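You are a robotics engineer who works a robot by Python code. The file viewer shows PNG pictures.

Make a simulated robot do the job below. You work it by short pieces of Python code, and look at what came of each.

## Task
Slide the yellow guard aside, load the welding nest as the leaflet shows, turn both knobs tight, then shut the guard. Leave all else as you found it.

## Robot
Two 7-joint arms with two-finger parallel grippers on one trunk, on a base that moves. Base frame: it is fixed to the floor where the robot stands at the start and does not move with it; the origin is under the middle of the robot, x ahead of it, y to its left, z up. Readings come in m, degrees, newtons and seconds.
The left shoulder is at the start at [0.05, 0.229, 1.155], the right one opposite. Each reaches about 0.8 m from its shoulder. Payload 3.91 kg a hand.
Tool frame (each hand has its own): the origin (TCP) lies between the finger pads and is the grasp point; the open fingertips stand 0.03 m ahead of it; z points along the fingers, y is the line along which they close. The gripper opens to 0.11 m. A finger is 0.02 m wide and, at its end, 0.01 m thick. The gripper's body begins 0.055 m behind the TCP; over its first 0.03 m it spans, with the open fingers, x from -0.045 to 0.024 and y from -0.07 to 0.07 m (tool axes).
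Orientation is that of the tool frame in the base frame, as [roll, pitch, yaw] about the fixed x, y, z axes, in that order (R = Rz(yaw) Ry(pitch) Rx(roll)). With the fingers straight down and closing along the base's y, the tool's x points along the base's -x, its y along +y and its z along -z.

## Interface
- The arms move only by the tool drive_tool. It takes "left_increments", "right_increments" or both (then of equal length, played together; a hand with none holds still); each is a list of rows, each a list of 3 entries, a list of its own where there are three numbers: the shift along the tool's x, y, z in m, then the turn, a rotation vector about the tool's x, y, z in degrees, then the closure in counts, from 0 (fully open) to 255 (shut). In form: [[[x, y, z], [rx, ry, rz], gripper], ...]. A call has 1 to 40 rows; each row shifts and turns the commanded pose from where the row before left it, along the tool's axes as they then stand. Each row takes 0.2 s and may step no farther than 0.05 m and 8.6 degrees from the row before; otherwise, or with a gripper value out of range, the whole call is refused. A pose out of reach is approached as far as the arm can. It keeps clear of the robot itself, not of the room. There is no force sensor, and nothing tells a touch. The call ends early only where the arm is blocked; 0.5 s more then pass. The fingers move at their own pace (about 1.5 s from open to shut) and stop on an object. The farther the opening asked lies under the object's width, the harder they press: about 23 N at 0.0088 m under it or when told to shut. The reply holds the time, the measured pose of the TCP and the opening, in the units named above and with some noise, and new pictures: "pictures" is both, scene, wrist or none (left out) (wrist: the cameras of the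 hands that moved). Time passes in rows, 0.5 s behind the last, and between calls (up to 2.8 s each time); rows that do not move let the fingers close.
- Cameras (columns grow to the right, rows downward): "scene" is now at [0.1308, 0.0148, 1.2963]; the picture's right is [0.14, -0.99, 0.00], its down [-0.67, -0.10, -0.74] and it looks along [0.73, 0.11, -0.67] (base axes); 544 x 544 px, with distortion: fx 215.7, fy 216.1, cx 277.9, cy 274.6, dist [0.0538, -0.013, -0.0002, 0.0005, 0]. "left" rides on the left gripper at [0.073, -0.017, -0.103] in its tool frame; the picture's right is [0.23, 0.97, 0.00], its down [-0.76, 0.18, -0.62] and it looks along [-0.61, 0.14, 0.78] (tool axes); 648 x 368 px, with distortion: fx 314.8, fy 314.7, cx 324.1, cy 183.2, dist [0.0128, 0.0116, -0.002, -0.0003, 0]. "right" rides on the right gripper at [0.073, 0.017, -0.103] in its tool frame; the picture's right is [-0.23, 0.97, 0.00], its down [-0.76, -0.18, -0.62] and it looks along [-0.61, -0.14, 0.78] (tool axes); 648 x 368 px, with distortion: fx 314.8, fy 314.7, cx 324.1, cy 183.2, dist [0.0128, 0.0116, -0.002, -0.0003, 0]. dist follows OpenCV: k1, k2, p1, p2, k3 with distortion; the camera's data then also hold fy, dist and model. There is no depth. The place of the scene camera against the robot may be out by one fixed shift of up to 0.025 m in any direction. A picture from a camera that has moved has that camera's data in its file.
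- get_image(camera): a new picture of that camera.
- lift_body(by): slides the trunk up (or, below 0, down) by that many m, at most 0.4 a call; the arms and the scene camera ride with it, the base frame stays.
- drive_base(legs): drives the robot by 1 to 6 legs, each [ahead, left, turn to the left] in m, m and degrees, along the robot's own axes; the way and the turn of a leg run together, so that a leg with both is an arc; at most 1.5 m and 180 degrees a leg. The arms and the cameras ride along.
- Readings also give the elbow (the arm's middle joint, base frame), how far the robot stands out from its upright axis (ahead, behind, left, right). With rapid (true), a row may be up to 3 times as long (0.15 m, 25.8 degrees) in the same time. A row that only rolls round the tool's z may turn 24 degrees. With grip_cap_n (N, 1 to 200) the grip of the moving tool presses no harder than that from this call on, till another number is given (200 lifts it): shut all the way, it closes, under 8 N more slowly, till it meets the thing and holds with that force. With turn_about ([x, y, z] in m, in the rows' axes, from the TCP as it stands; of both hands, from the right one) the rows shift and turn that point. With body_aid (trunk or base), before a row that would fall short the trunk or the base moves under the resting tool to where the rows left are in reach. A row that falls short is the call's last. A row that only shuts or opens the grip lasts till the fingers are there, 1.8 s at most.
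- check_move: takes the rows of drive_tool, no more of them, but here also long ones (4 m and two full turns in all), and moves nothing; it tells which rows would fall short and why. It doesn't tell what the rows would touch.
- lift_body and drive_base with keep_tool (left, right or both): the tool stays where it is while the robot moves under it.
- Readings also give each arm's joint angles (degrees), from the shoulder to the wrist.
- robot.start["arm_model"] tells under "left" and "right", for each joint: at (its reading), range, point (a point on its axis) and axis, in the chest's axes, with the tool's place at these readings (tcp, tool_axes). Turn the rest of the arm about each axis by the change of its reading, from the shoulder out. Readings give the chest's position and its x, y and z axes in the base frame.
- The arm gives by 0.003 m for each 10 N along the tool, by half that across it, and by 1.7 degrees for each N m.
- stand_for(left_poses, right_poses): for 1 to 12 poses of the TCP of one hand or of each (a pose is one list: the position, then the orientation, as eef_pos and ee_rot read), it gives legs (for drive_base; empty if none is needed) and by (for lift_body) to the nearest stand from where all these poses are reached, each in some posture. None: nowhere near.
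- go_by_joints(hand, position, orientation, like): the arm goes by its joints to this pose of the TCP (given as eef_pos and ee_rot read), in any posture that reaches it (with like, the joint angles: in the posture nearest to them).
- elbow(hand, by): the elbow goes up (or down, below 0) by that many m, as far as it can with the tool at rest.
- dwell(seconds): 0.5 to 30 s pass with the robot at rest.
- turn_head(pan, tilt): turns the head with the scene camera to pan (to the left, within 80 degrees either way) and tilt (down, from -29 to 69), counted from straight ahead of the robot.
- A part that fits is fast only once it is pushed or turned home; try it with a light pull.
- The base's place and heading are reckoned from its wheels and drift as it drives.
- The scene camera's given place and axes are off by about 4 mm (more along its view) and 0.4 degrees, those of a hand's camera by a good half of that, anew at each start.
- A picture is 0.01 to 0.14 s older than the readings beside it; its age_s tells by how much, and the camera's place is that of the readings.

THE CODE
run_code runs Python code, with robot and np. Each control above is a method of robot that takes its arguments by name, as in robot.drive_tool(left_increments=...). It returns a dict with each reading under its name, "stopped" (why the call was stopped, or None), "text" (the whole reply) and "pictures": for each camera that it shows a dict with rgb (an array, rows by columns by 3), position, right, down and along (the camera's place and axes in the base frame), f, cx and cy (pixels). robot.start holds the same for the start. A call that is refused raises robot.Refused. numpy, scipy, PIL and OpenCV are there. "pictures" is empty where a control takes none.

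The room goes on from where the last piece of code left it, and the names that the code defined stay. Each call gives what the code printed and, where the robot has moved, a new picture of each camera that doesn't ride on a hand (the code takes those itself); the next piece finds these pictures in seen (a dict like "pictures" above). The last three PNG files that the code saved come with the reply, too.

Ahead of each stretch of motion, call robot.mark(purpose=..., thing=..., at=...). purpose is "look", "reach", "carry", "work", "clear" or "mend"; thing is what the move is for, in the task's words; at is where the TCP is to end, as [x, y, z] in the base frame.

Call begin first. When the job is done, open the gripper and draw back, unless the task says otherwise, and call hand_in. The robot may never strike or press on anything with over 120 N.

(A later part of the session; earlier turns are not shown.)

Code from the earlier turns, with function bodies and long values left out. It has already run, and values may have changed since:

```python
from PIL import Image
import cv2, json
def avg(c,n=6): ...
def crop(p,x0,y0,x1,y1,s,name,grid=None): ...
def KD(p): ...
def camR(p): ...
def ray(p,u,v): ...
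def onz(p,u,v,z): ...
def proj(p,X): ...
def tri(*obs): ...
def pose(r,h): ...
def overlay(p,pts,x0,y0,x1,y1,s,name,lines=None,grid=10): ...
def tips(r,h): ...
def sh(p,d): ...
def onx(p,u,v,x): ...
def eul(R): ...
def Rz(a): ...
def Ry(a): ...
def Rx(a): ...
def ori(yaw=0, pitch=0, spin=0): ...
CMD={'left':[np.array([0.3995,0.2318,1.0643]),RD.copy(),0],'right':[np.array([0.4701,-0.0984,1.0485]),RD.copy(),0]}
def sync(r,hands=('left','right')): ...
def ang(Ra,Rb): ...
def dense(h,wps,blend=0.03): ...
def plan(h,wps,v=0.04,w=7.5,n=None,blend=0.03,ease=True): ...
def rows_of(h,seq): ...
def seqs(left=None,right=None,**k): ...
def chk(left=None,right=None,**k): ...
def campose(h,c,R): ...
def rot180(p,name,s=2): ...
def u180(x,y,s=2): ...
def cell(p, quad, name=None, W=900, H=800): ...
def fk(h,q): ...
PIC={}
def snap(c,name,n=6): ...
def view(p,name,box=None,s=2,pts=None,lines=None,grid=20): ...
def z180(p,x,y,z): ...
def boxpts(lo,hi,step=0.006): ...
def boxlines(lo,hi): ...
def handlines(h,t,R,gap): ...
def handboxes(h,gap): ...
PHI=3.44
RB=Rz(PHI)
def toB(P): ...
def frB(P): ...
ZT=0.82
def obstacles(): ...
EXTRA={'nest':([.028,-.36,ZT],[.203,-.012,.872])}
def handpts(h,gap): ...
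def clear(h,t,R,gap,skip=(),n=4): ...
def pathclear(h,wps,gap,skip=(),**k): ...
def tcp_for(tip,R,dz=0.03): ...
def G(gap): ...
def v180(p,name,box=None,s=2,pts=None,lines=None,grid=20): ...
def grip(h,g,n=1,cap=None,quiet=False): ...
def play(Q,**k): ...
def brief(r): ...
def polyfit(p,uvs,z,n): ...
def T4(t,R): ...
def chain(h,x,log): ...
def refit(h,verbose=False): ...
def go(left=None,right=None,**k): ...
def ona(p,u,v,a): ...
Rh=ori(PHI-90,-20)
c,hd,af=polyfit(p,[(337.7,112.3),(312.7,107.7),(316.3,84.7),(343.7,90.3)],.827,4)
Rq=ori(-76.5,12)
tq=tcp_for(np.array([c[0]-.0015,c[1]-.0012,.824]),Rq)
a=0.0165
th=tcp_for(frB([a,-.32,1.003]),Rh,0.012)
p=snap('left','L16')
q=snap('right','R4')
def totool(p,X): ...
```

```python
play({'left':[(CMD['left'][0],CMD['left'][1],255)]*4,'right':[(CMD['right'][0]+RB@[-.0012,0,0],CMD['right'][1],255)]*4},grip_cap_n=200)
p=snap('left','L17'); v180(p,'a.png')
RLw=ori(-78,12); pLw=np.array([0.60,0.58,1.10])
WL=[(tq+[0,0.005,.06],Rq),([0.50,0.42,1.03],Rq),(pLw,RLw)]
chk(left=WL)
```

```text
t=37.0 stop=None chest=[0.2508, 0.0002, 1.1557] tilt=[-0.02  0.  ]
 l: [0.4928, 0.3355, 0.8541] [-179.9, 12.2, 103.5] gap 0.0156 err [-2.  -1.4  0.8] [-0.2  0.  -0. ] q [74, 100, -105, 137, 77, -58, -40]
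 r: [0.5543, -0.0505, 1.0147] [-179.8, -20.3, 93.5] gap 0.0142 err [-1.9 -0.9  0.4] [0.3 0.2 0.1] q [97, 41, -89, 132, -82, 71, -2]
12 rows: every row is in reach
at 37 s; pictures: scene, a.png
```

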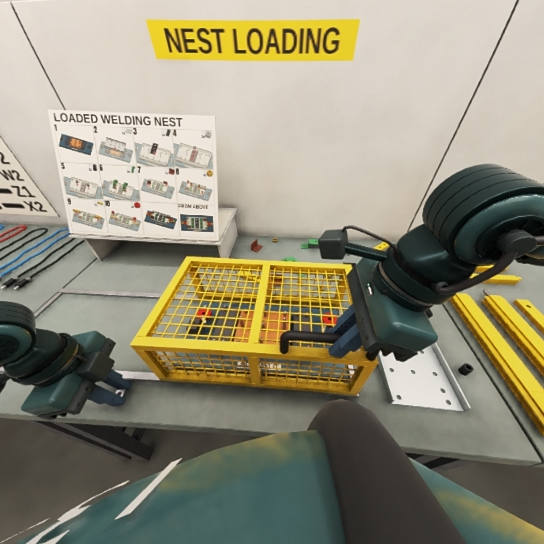

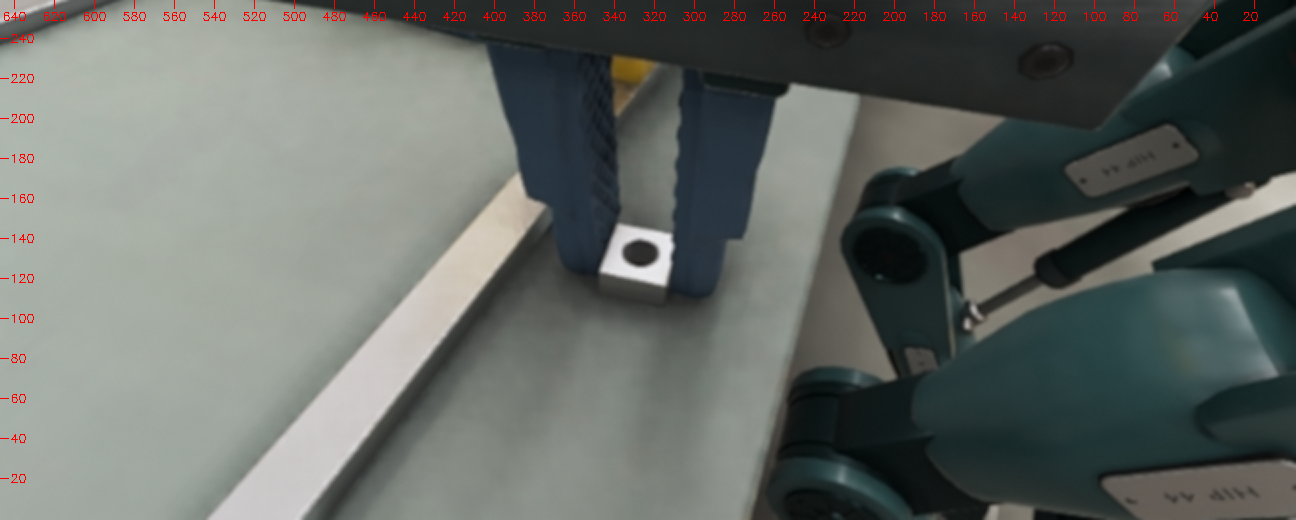

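```python
robot.mark(purpose='carry',thing='square nut, clear of the guard',at=pLw.tolist())
go(left=WL)
th0=CMD['right'][0].copy()
chk(right=[(th0+RB@[0,.395,0],Rh)])
p=snap('left','L18'); v180(p,'a.png')
```

```text
t=39.8 stop=None chest=[0.2508, 0.0002, 1.1557] tilt=[-0.02  0.  ]
 l: [0.5976, 0.5792, 1.0982] [-179.7, 12.2, 102.0] gap 0.0156 err [-2.4 -0.8 -1.8] [-0.3  0.2 -0.1] q [90, 88, -66, 77, 98, -114, -85]
 r: [0.5543, -0.0505, 1.0147] [-180.0, -20.3, 93.6] gap 0.0142 err [-1.9 -0.9  0.4] [0.3 0.  0.2] q [97, 41, -90, 132, -81, 70, -2]
11 rows: right hand would fall short: row 9, 10, 11 (row 9: joint 2 at its end (1 is at the shoulder); short by 0.008 m and 0.0 degrees; no clear posture reaches the last pose from here; it does with the base 0.0 m ahead and 0.1 to the left; it does with the tool turned by [30.0, 2.0, 0.0] degrees about the base axes; with body_aid the robot looks for a place from which the rows are in reach)
at 40 s; pictures: scene, a.png
```

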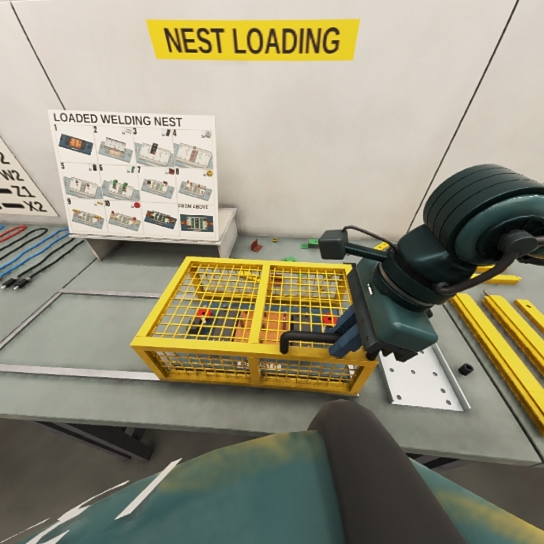

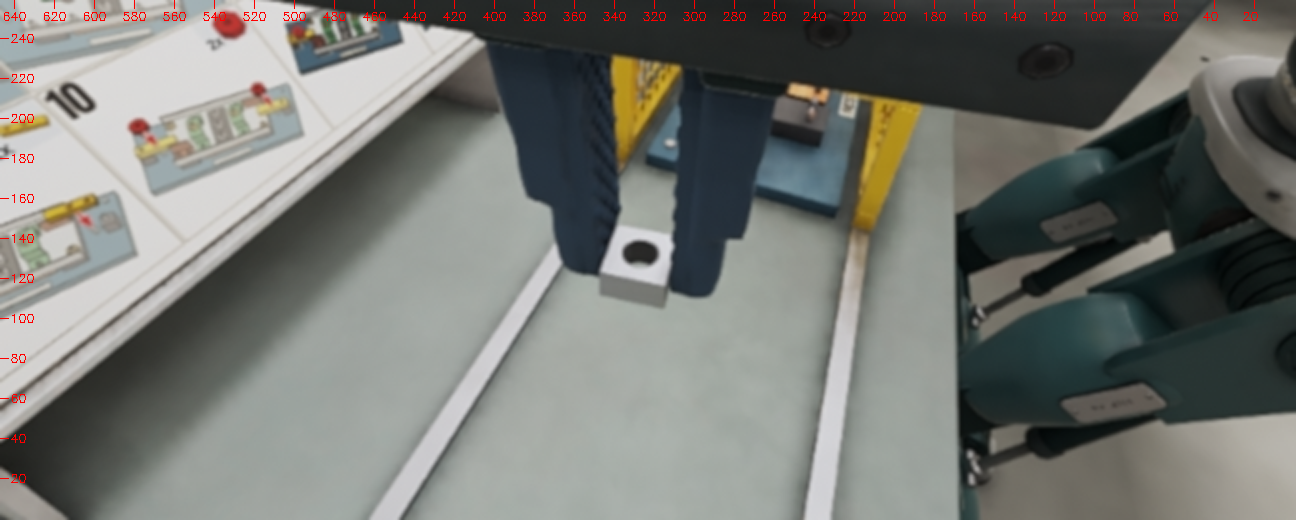

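```python
bar0=th0+Rh[:,2]*.012
def slidepose(s,pit): R=ori(PHI-90,pit); return (tcp_for(bar0+RB@[0,s,0],R,.012),R)
for pit in(-40,-45,-50,-55):
    print(pit); chk(right=[slidepose(.13,-20+(pit+20)/3),slidepose(.26,-20+(pit+20)*2/3),slidepose(.395,pit)])
s=snap('scene','S7')
print('end bar',[toB(onz(s,*uv,.826)).round(3) for uv in [(0,345),(0,349.5),(58,292),(62.5,293)]])
```

```text
-40
11 rows: right hand would fall short: row 11 (row 11: joint 2 at its end (1 is at the shoulder); short by 0.006 m and 0.0 degrees; no clear posture reaches the last pose from here; it does with the base 0.071 m ahead and 0.071 to the left; it does with the tool turned by [10.0, 9.0, 7.0] degrees about the base axes; with body_aid the robot looks for a place from which the rows are in reach)
-45
11 rows: every row is in reach
-50
11 rows: every row is in reach
-55
11 rows: every row is in reach
end bar [array([0.05 , 0.38 , 0.826]), array([0.04 , 0.37 , 0.826]), array([0.207, 0.387, 0.826]), array([0.205, 0.373, 0.826])]
at 40 s; pictures: scene
```

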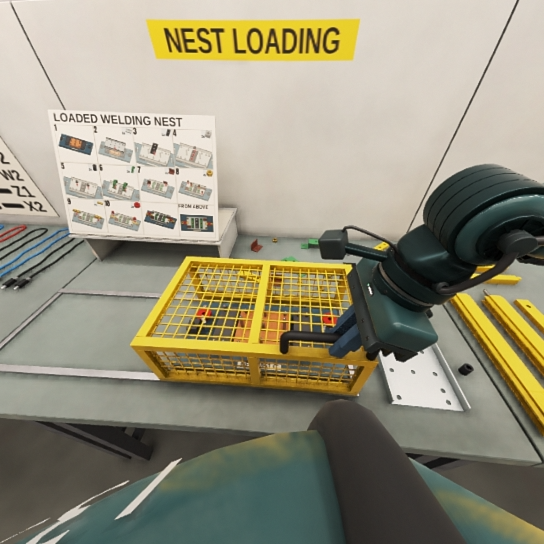

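```python
robot.mark(purpose='work',thing='yellow guard, slide aside',at=slidepose(.37,-46)[0].tolist())
go(right=[slidepose(.02,-20),slidepose(.13,-28),slidepose(.26,-37),slidepose(.368,-46)],v=.03)
s=snap('scene','S8'); view(s,'a.png',(0,200,340,440),4)
q=snap('right','R5'); v180(q,'b.png')
p=snap('left','L19'); v180(p,'c.png')
```

```text
t=43.0 stop=None chest=[0.251, 0.0012, 1.1548] tilt=[-0.05 -0.02]
 l: [0.5973, 0.5787, 1.0985] [-179.8, 12.1, 102.0] gap 0.0156 err [-2.7 -1.3 -1.5] [-0.1  0.2 -0. ] q [90, 88, -66, 77, 97, -114, -85]
 r: [0.5309, 0.3123, 1.0123] [-179.8, -45.5, 93.6] gap 0.0142 err [-3.5 -0.9  1. ] [-0.5  0.1  0.3] q [88, -17, -90, 87, -102, 46, 14]
at 43 s; pictures: scene, a.png, b.png, c.png
```

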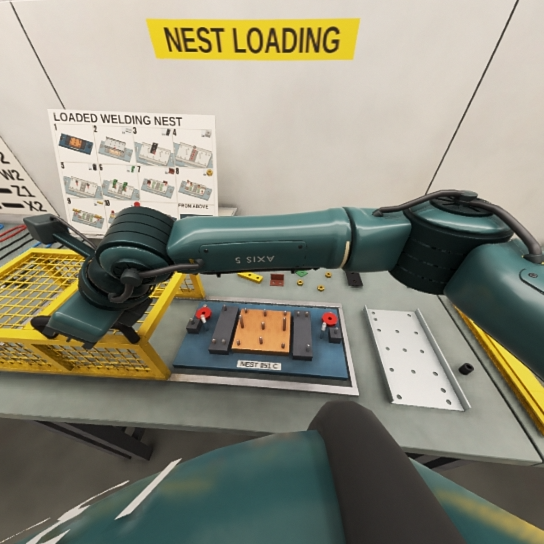

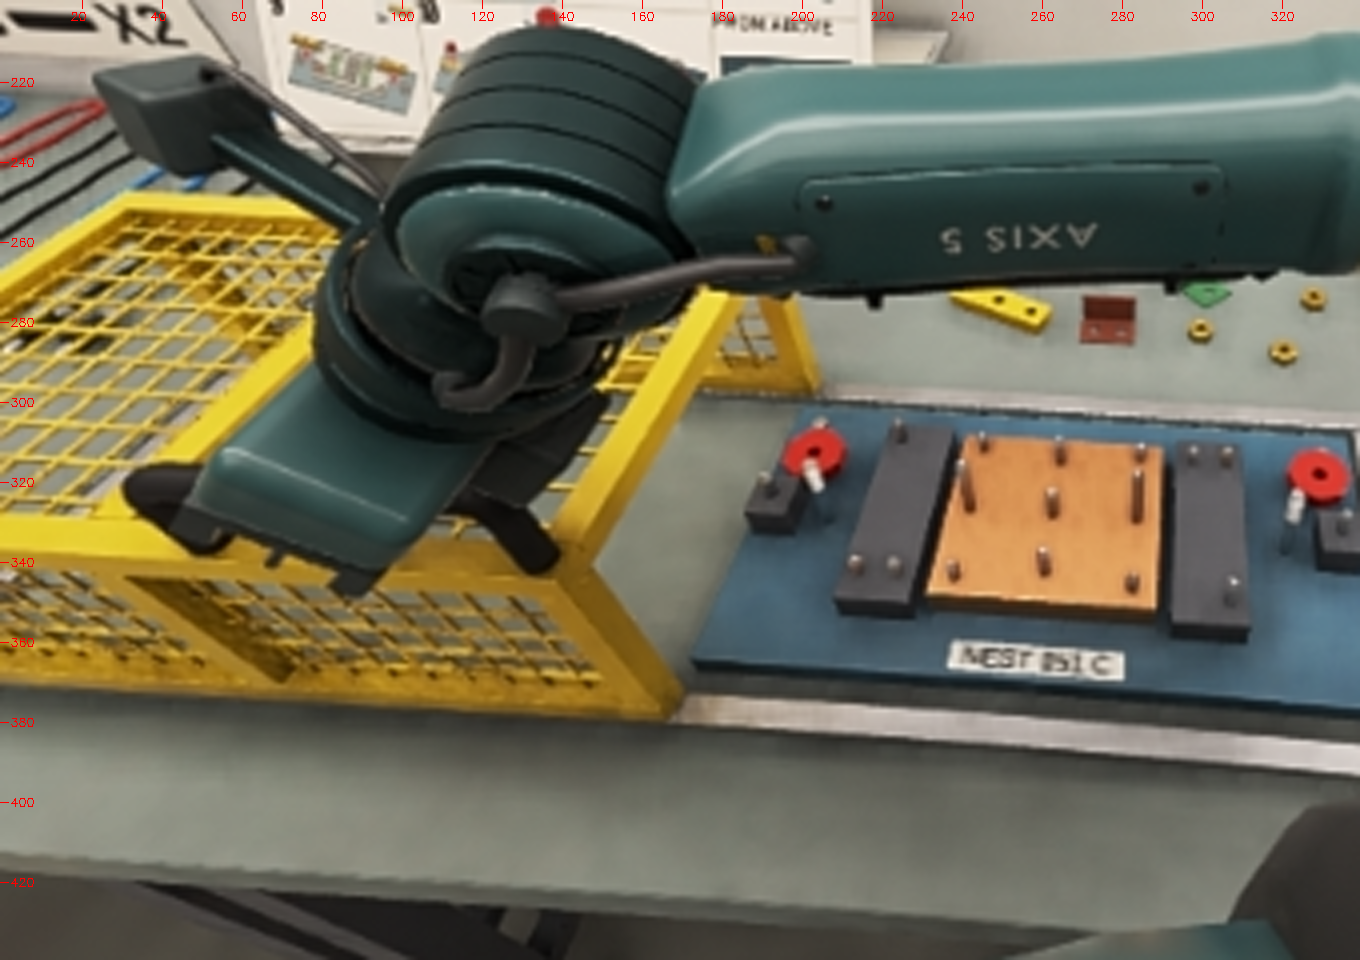

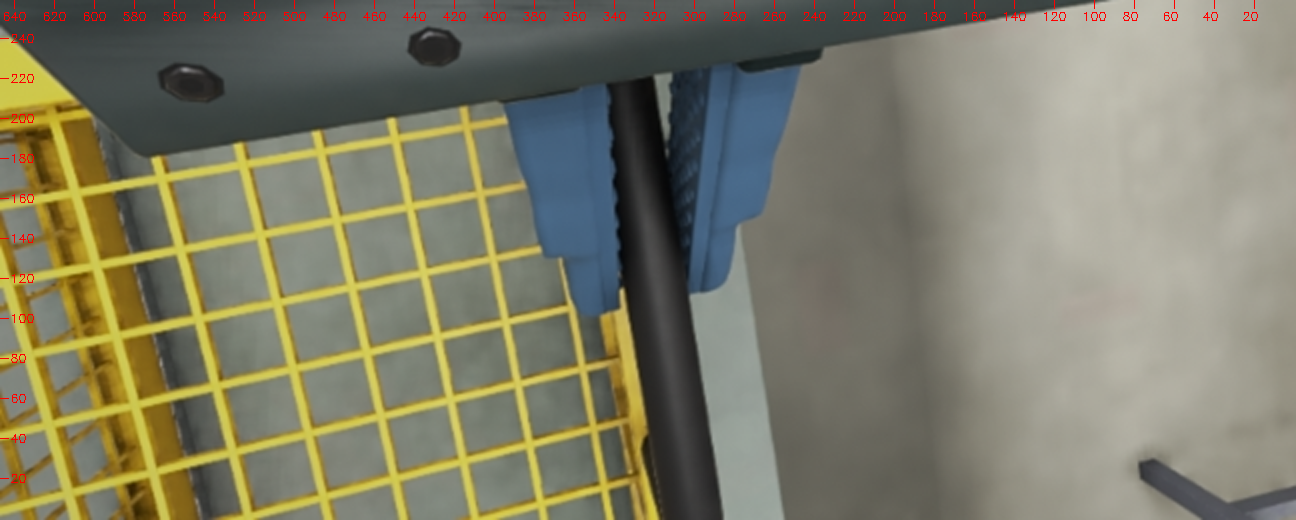

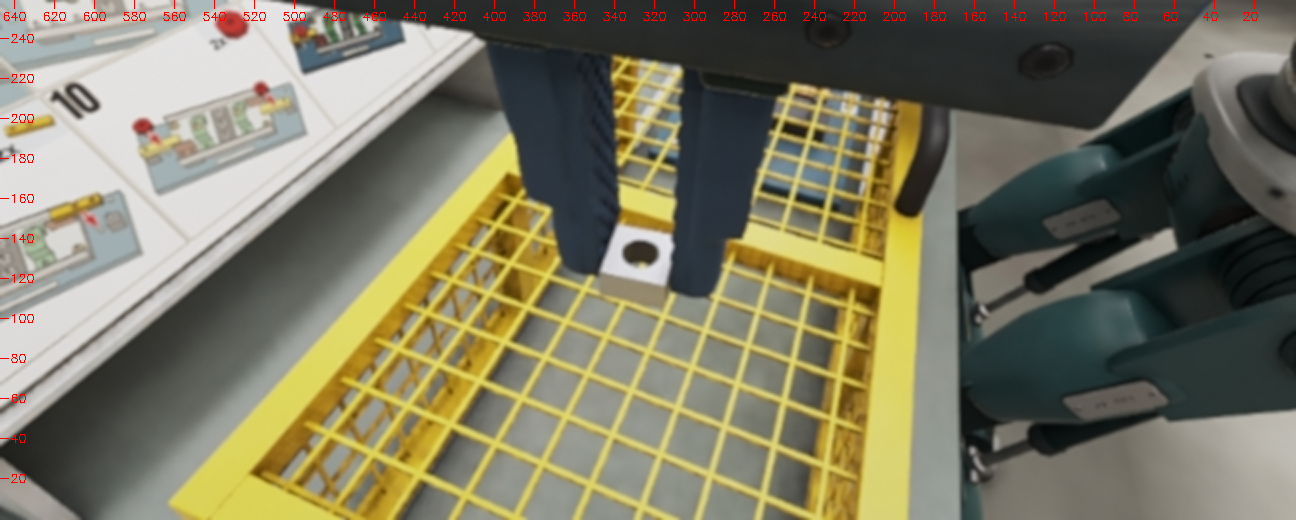

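```python
print('guard right end',toB(onz(s,167,379.5,.827)),toB(onz(s,148,341.5,.964)),toB(onz(s,204.5,297,.827)))
print('closed right end',toB(onz(PIC['S7'],358,396.5,.827)),'left',toB(onz(PIC['S7'],160.5,380,.827)))
go(right=[slidepose(.384,-47)],v=.008)
s=snap('scene','S9'); print('guard right end'); view(s,'a.png',(100,270,260,400),8,grid=10)
q=snap('right','R6'); v180(q,'b.png')
```

```text
guard right end [ 0.00338704 -0.01458393  0.827     ] [ 0.00646318 -0.03028581  0.964     ] [ 0.21995967 -0.01338789  0.827     ]
closed right end [ 0.00544013 -0.38498182  0.827     ] left [ 0.00217815 -0.00177466  0.827     ]
t=43.9 stop=None chest=[0.2511, 0.0007, 1.1549] tilt=[-0.04 -0.05]
 l: [0.5974, 0.5783, 1.0985] [-179.8, 12.1, 102.0] gap 0.0156 err [-2.6 -1.7 -1.5] [-0.1  0.2 -0. ] q [90, 88, -66, 77, 97, -114, -85]
 r: [0.5291, 0.3266, 1.0117] [179.9, -46.4, 93.7] gap 0.0143 err [-4.4 -2.4  0.5] [-0.6 -0.1  0.2] q [87, -19, -90, 84, -103, 45, 13]
guard right end
at 44 s; pictures: scene, a.png, b.png
```

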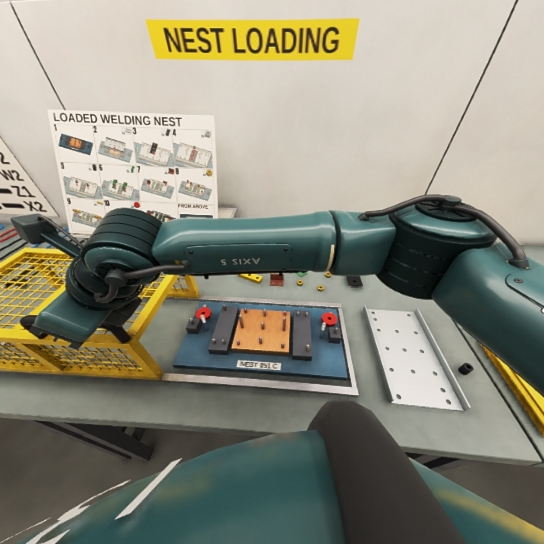

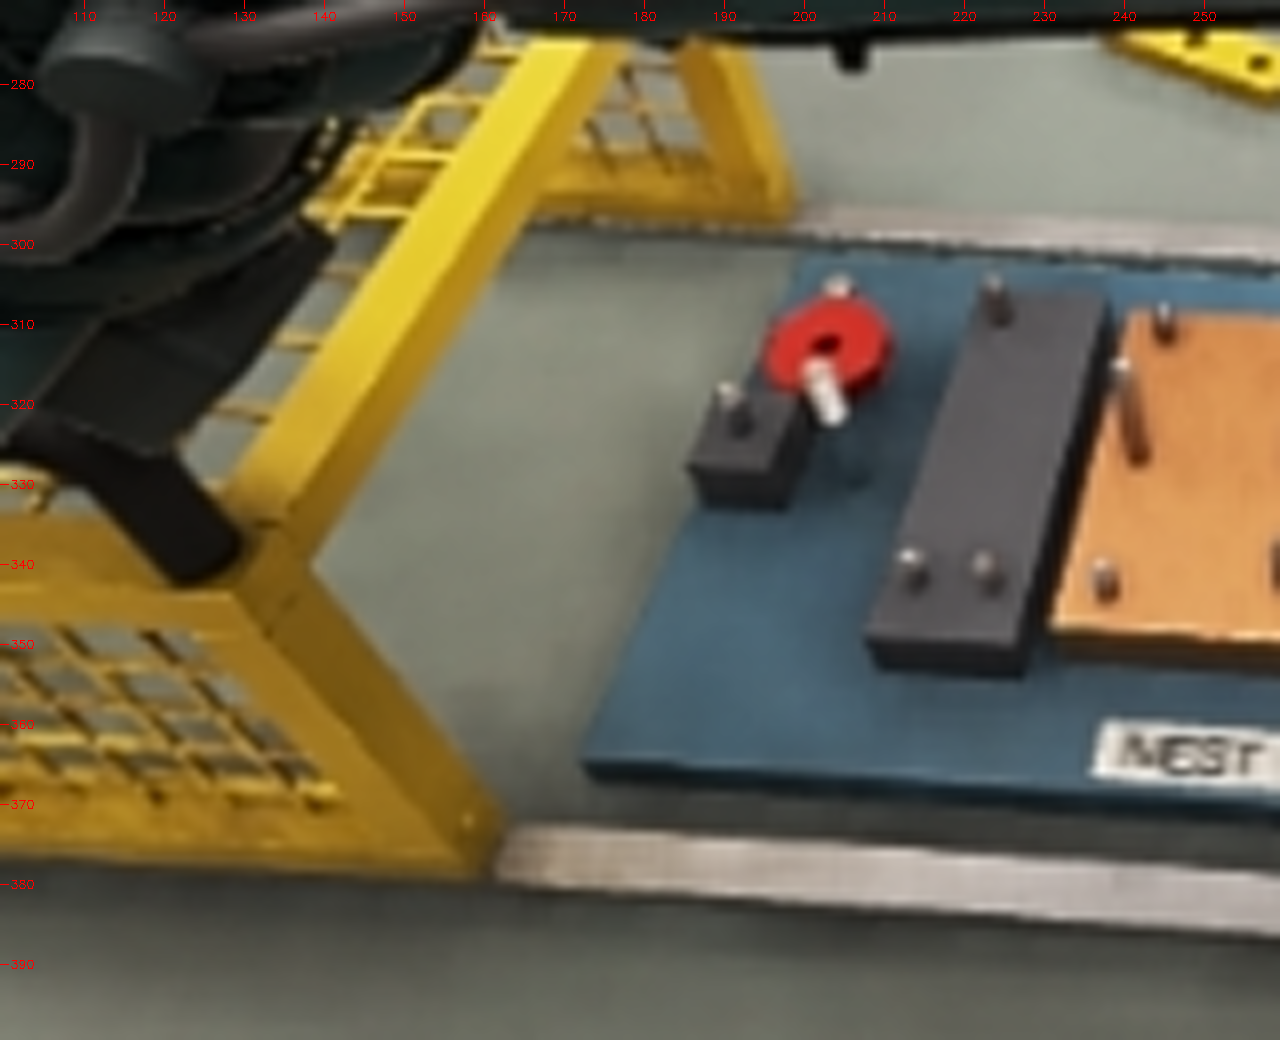

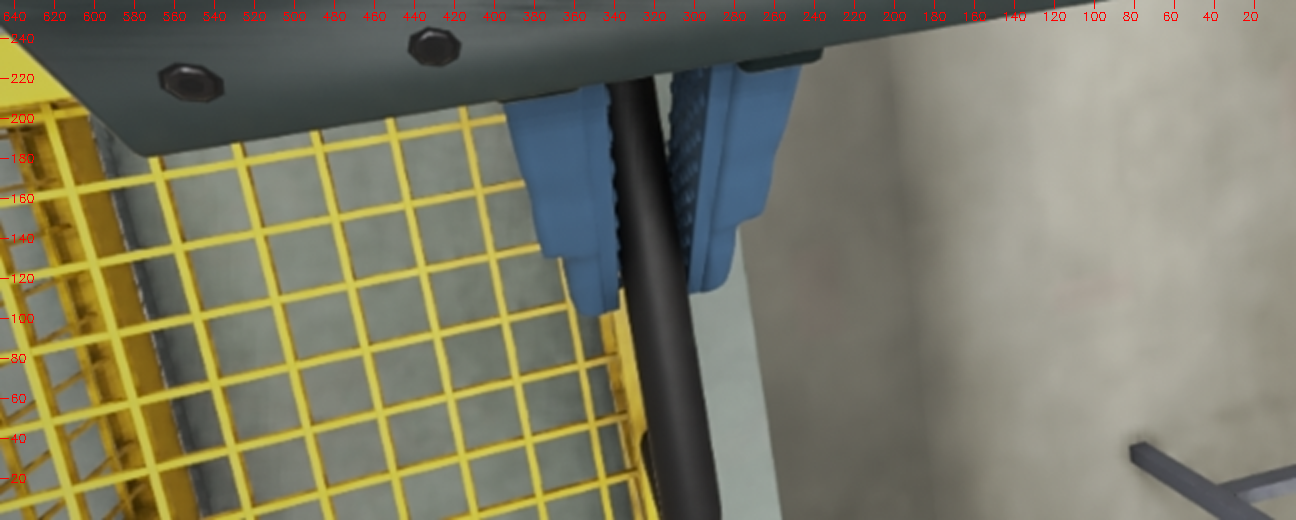

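```python
SLIDE=0.378
def obstacles():
    O={'table':([-.065,-2,.78],[.6,2,ZT]),'wall':([.558,-2,.8],[.7,2,2]),
       'guard':([0.003,-.384+SLIDE,ZT],[.232,SLIDE,.965]),'handle':([0.005,-.384+SLIDE,.96],[.024,-.232+SLIDE,1.014]),
       'shelf':([.332,-.045,.905],[.56,.42,.935]),'side':([.355,-.04,ZT],[.56,-.025,.91]),
       'rail_f':([0.005,-.385,ZT],[.02,.4,.827]),'rail_b':([.216,-.385,ZT],[.232,.4,.827]),'rail_r':([.005,-.385,ZT],[.232,-.372,.827])}
    for i,z in enumerate(np.arange(.93,1.21,.02)): O[f'leaf{i}']=([.345+(z-.93)*.39,-.04,z],[.5,.41,z+.02])
    O.update(EXTRA); return O
t1,R_1=CMD['right'][0].copy(),CMD['right'][1].copy()
RA=ori(-80,-15); pA=np.array([0.635,0.11,1.0])
W=[(t1-R_1[:,2]*.03+[0,0,.015],R_1,G(.06)),([0.56,0.22,1.06],ori(-85,-32),0),(pA,RA,0)]
robot.mark(purpose='clear',thing='yellow guard',at=(t1-R_1[:,2]*.03+[0,0,.015]).tolist())
grip('right',G(.04),quiet=True)
print(pathclear('right',W,None)); chk(right=W)
```

```text
[(12.2, 0, 'fin-1', 'handle'), (12.2, 0, 'tip-1', 'handle'), (13.8, 0, 'fin1', 'handle'), (13.8, 0, 'tip1', 'handle'), (18.1, 0, 'rail', 'handle')]
8 rows: every row is in reach
at 45 s; pictures: scene
```

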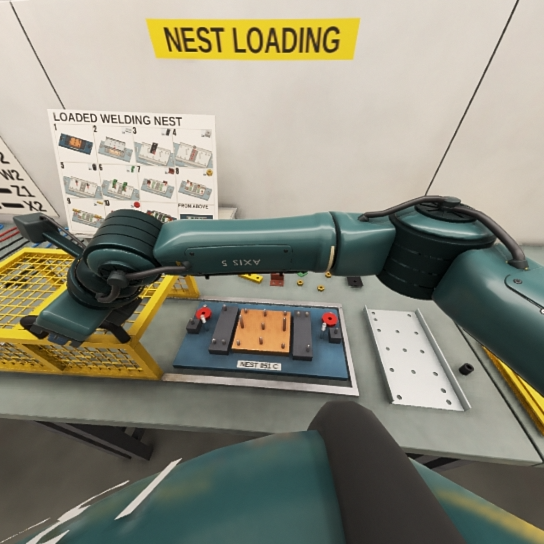

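```python
robot.mark(purpose='reach',thing='plate',at=[0.65,-0.2,0.86])
go(right=W)
q=snap('right','R7'); v180(q,'b.png')
```

```text
t=46.6 stop=None chest=[0.2504, 0.0009, 1.1555] tilt=[0.   0.01]
 l: [0.5983, 0.5801, 1.0981] [-179.7, 12.1, 102.0] gap 0.0156 err [-1.7  0.1 -1.9] [-0.2  0.3 -0.1] q [90, 88, -66, 77, 97, -114, -85]
 r: [0.6347, 0.1089, 0.9986] [-179.7, -15.4, 99.9] gap 0.11 err [-0.3 -1.1 -1.4] [ 0.3  0.4 -0. ] q [94, 6, -90, 93, -82, 76, -13]
at 47 s; pictures: scene, b.png
```

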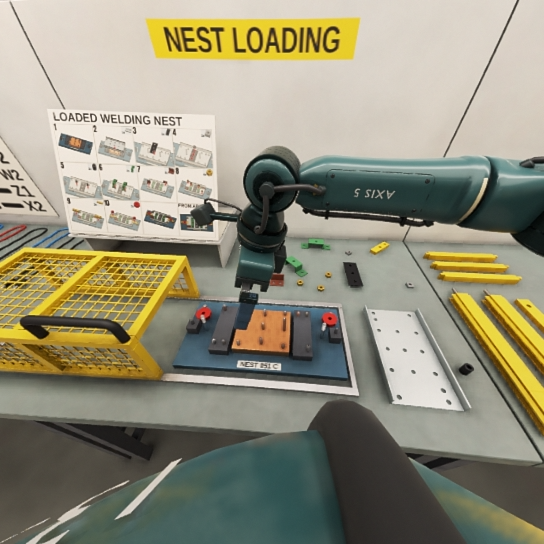

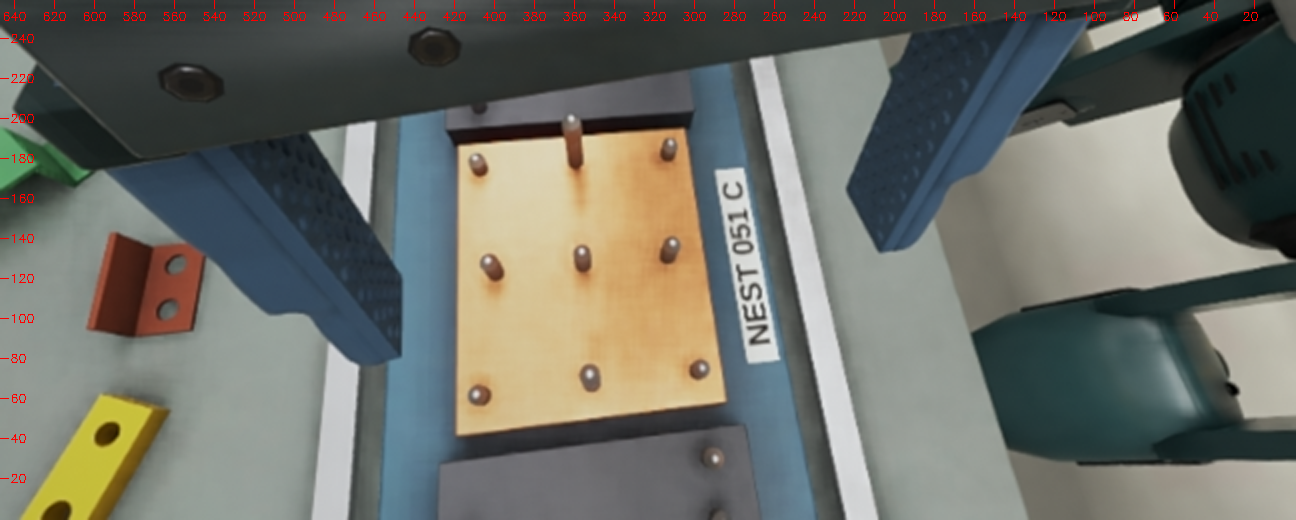

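```python
s=snap('scene','S10')
RBv=ori(0,5); pB=np.array([0.605,0.035,0.985])
go(right=[(pB,RBv)])
q=snap('right','R8'); v180(q,'b.png')
v180(PIC['R7'],'a.png',(260,0,440,220),5,grid=10)
```

```text
t=49.5 stop=None chest=[0.2506, 0.001, 1.1597] tilt=[ 0.01 -0.01]
 l: [0.5983, 0.58, 1.0981] [-179.7, 12.1, 102.0] gap 0.0156 err [-1.7  0.  -1.9] [-0.2  0.3 -0.1] q [90, 89, -66, 78, 98, -113, -85]
 r: [0.6042, 0.035, 0.9842] [179.8, 4.9, -179.9] gap 0.11 err [-0.8  0.  -0.8] [0.2 0.1 0.1] q [97, 11, -94, 109, -89, 86, -82]
at 49 s; pictures: scene, b.png, a.png
```

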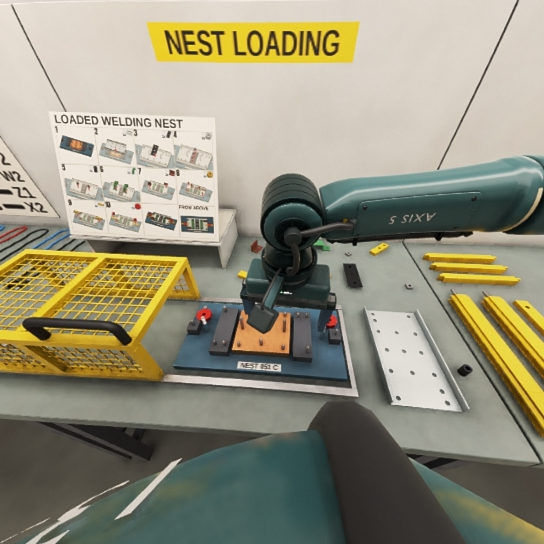

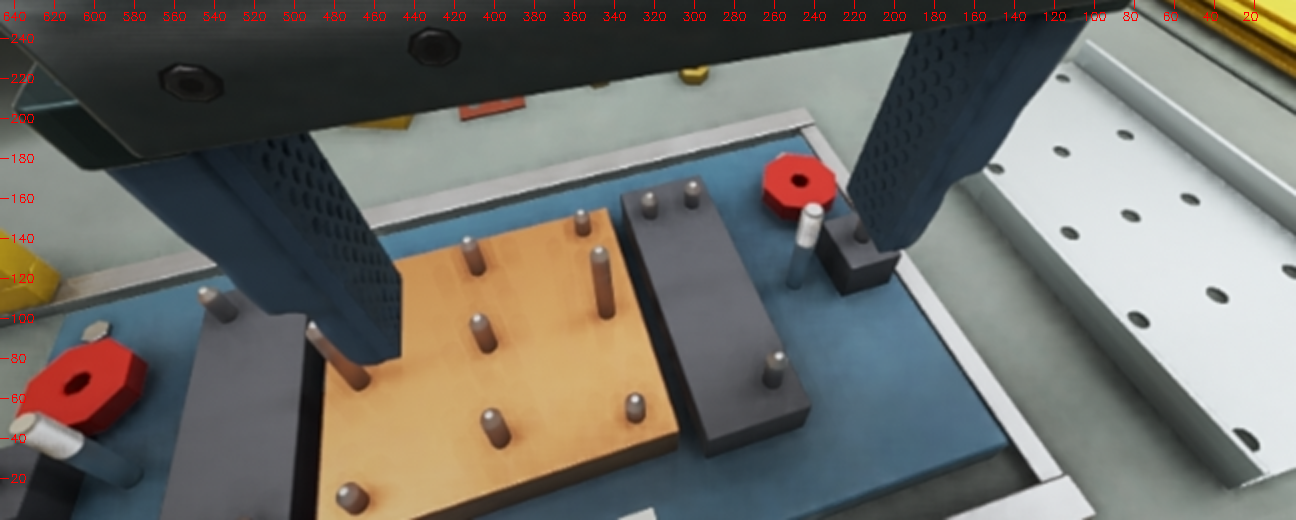

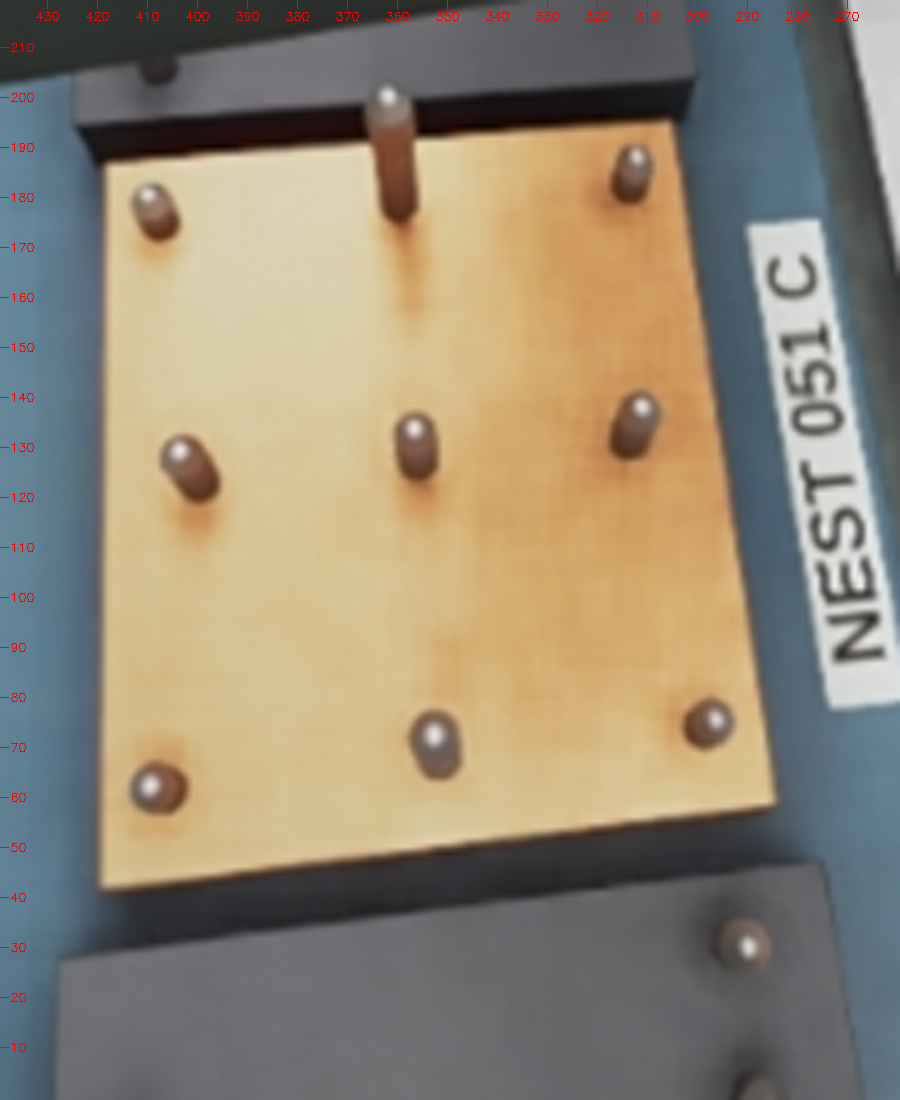

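```python
def spot(p,u,v,r=3,dark=False,it=3):
    g=p['rgb'].astype(float); g=g.min(2) if not dark else -g.mean(2)
    for _ in range(it):
        x0,y0=int(round(u))-r,int(round(v))-r
        if x0<0 or y0<0: return (u,v)
        w=g[y0:y0+2*r+1,x0:x0+2*r+1]; w=np.clip(w-(w.max()+np.median(w))/2,0,None)
        yy,xx=np.mgrid[:w.shape[0],:w.shape[1]]; u,v=x0+(w*xx).sum()/w.sum(),y0+(w*yy).sum()/w.sum()
    return (round(u,2),round(v,2))
def from2x(X,Y): return (647.5-(X+.5)/2,259.5-(Y+.5)/2)
OBS={}
o7=dict(HRB=(409.5,180.3),TR=(361.7,200),HRF=(312,187.7),CB=(403.7,129),C0=(356.5,134),CF=(310.7,137.7),HLB=(409.3,62),TL=(352.5,72.3),HLF=(296.2,75.3),AL1=(290,30))
OBS['R7']={k:spot(PIC['R7'],*v,r=2) for k,v in o7.items()}
o8={k:from2x(*v) for k,v in dict(NL=(204,290),TL=(312,326),HLF=(345,489),CB=(468,240),C0=(478,317),CF=(492,412),HRB=(583,213),TR=(599,250),HRF=(636,399),AR1=(649,198),AR2=(693,185),NR=(779,357),SR=(814,209),SL=(24,424)).items()}
OBS['R8']={k:(spot(PIC['R8'],*v,r=2) if k[0]!='S' else v) for k,v in o8.items()}
print(OBS)
for k in o7:
    if k in o8: X,e=tri((PIC['R7'],*OBS['R7'][k]),(PIC['R8'],*OBS['R8'][k])); print(k,X,toB(X).round(4),e)
def marks(p,uvs,name,box,s):
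    v180(p,name,box,s,grid=10); b=np.array(Image.open(name)); x0,y0,x1,y1=box
    for k,(u,v) in uvs.items():
        X,Y=int(round((x1-.5-u)*s-.5)),int(round((y1-.5-v)*s-.5)); cv2.drawMarker(b,(X,Y),(255,0,255),cv2.MARKER_CROSS,7,1); cv2.putText(b,str(k),(X+6,Y-6),0,.4,(0,255,0),1)
    Image.fromarray(b).save(name)
marks(PIC['R8'],OBS['R8'],'a.png',(190,0,440,200),6)
marks(PIC['R8'],OBS['R8'],'b.png',(420,0,648,150),6)
view(PIC['S8'],'c.png',(170,290,360,390),8,grid=10)
```

```text
{'R7': {'HRB': (np.float64(409.93), np.float64(180.51)), 'TR': (np.float64(361.71), np.float64(200.33)), 'HRF': (np.float64(312.04), np.float64(188.08)), 'CB': (np.float64(403.52), np.float64(129.43)), 'C0': (np.float64(356.59), np.float64(133.73)), 'CF': (np.float64(311.04), np.float64(138.15)), 'HLB': (np.float64(409.49), np.float64(62.4)), 'TL': (np.float64(352.59), np.float64(72.47)), 'HLF': (np.float64(296.28), np.float64(75.56)), 'AL1': (np.float64(289.71), np.float64(30.05))}, 'R8': {'NL': (np.float64(545.93), np.float64(114.13)), 'TL': (np.float64(491.24), np.float64(96.5)), 'HLF': (np.float64(475.71), np.float64(13.54)), 'CB': (np.float64(414.19), np.float64(139.39)), 'C0': (np.float64(408.92), np.float64(100.38)), 'CF': (np.float64(403.15), np.float64(51.78)), 'HRB': (np.float64(357.17), np.float64(153.16)), 'TR': (np.float64(348.1), np.float64(134.32)), 'HRF': (np.float64(329.97), np.float64(59.77)), 'AR1': (np.float64(322.54), np.float64(161.63)), 'AR2': (np.float64(300.88), np.float64(167.11)), 'NR': (np.float64(257.92), np.float64(81.42)), 'SR': (240.25, 154.75), 'SL': (635.25, 47.25)}}
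HRB [0.6975 0.0453 0.8623] [ 0.162  -0.2379  0.8623] [0.0003, 0.0003]
TR [0.6546 0.0424 0.893 ] [ 0.119  -0.2382  0.893 ] [0.0003, 0.0003]
HRF [0.6119 0.0395 0.8615] [ 0.0762 -0.2385  0.8615] [0.0003, 0.0003]
CB [0.6878 0.0929 0.8713] [ 0.1552 -0.1898  0.8713] [0.0005, 0.0005]
C0 [0.6515 0.0904 0.8706] [ 0.1188 -0.1901  0.8706] [0.0004, 0.0004]
CF [0.6148 0.088  0.8704] [ 0.082  -0.1903  0.8704] [0.0006, 0.0006]
TL [0.648  0.1384 0.8937] [ 0.1182 -0.1419  0.8937] [0.0008, 0.0008]
HLF [0.6054 0.1355 0.8622] [ 0.0755 -0.1423  0.8622] [0.0008, 0.0008]
at 49 s; pictures: a.png, b.png, c.png
```

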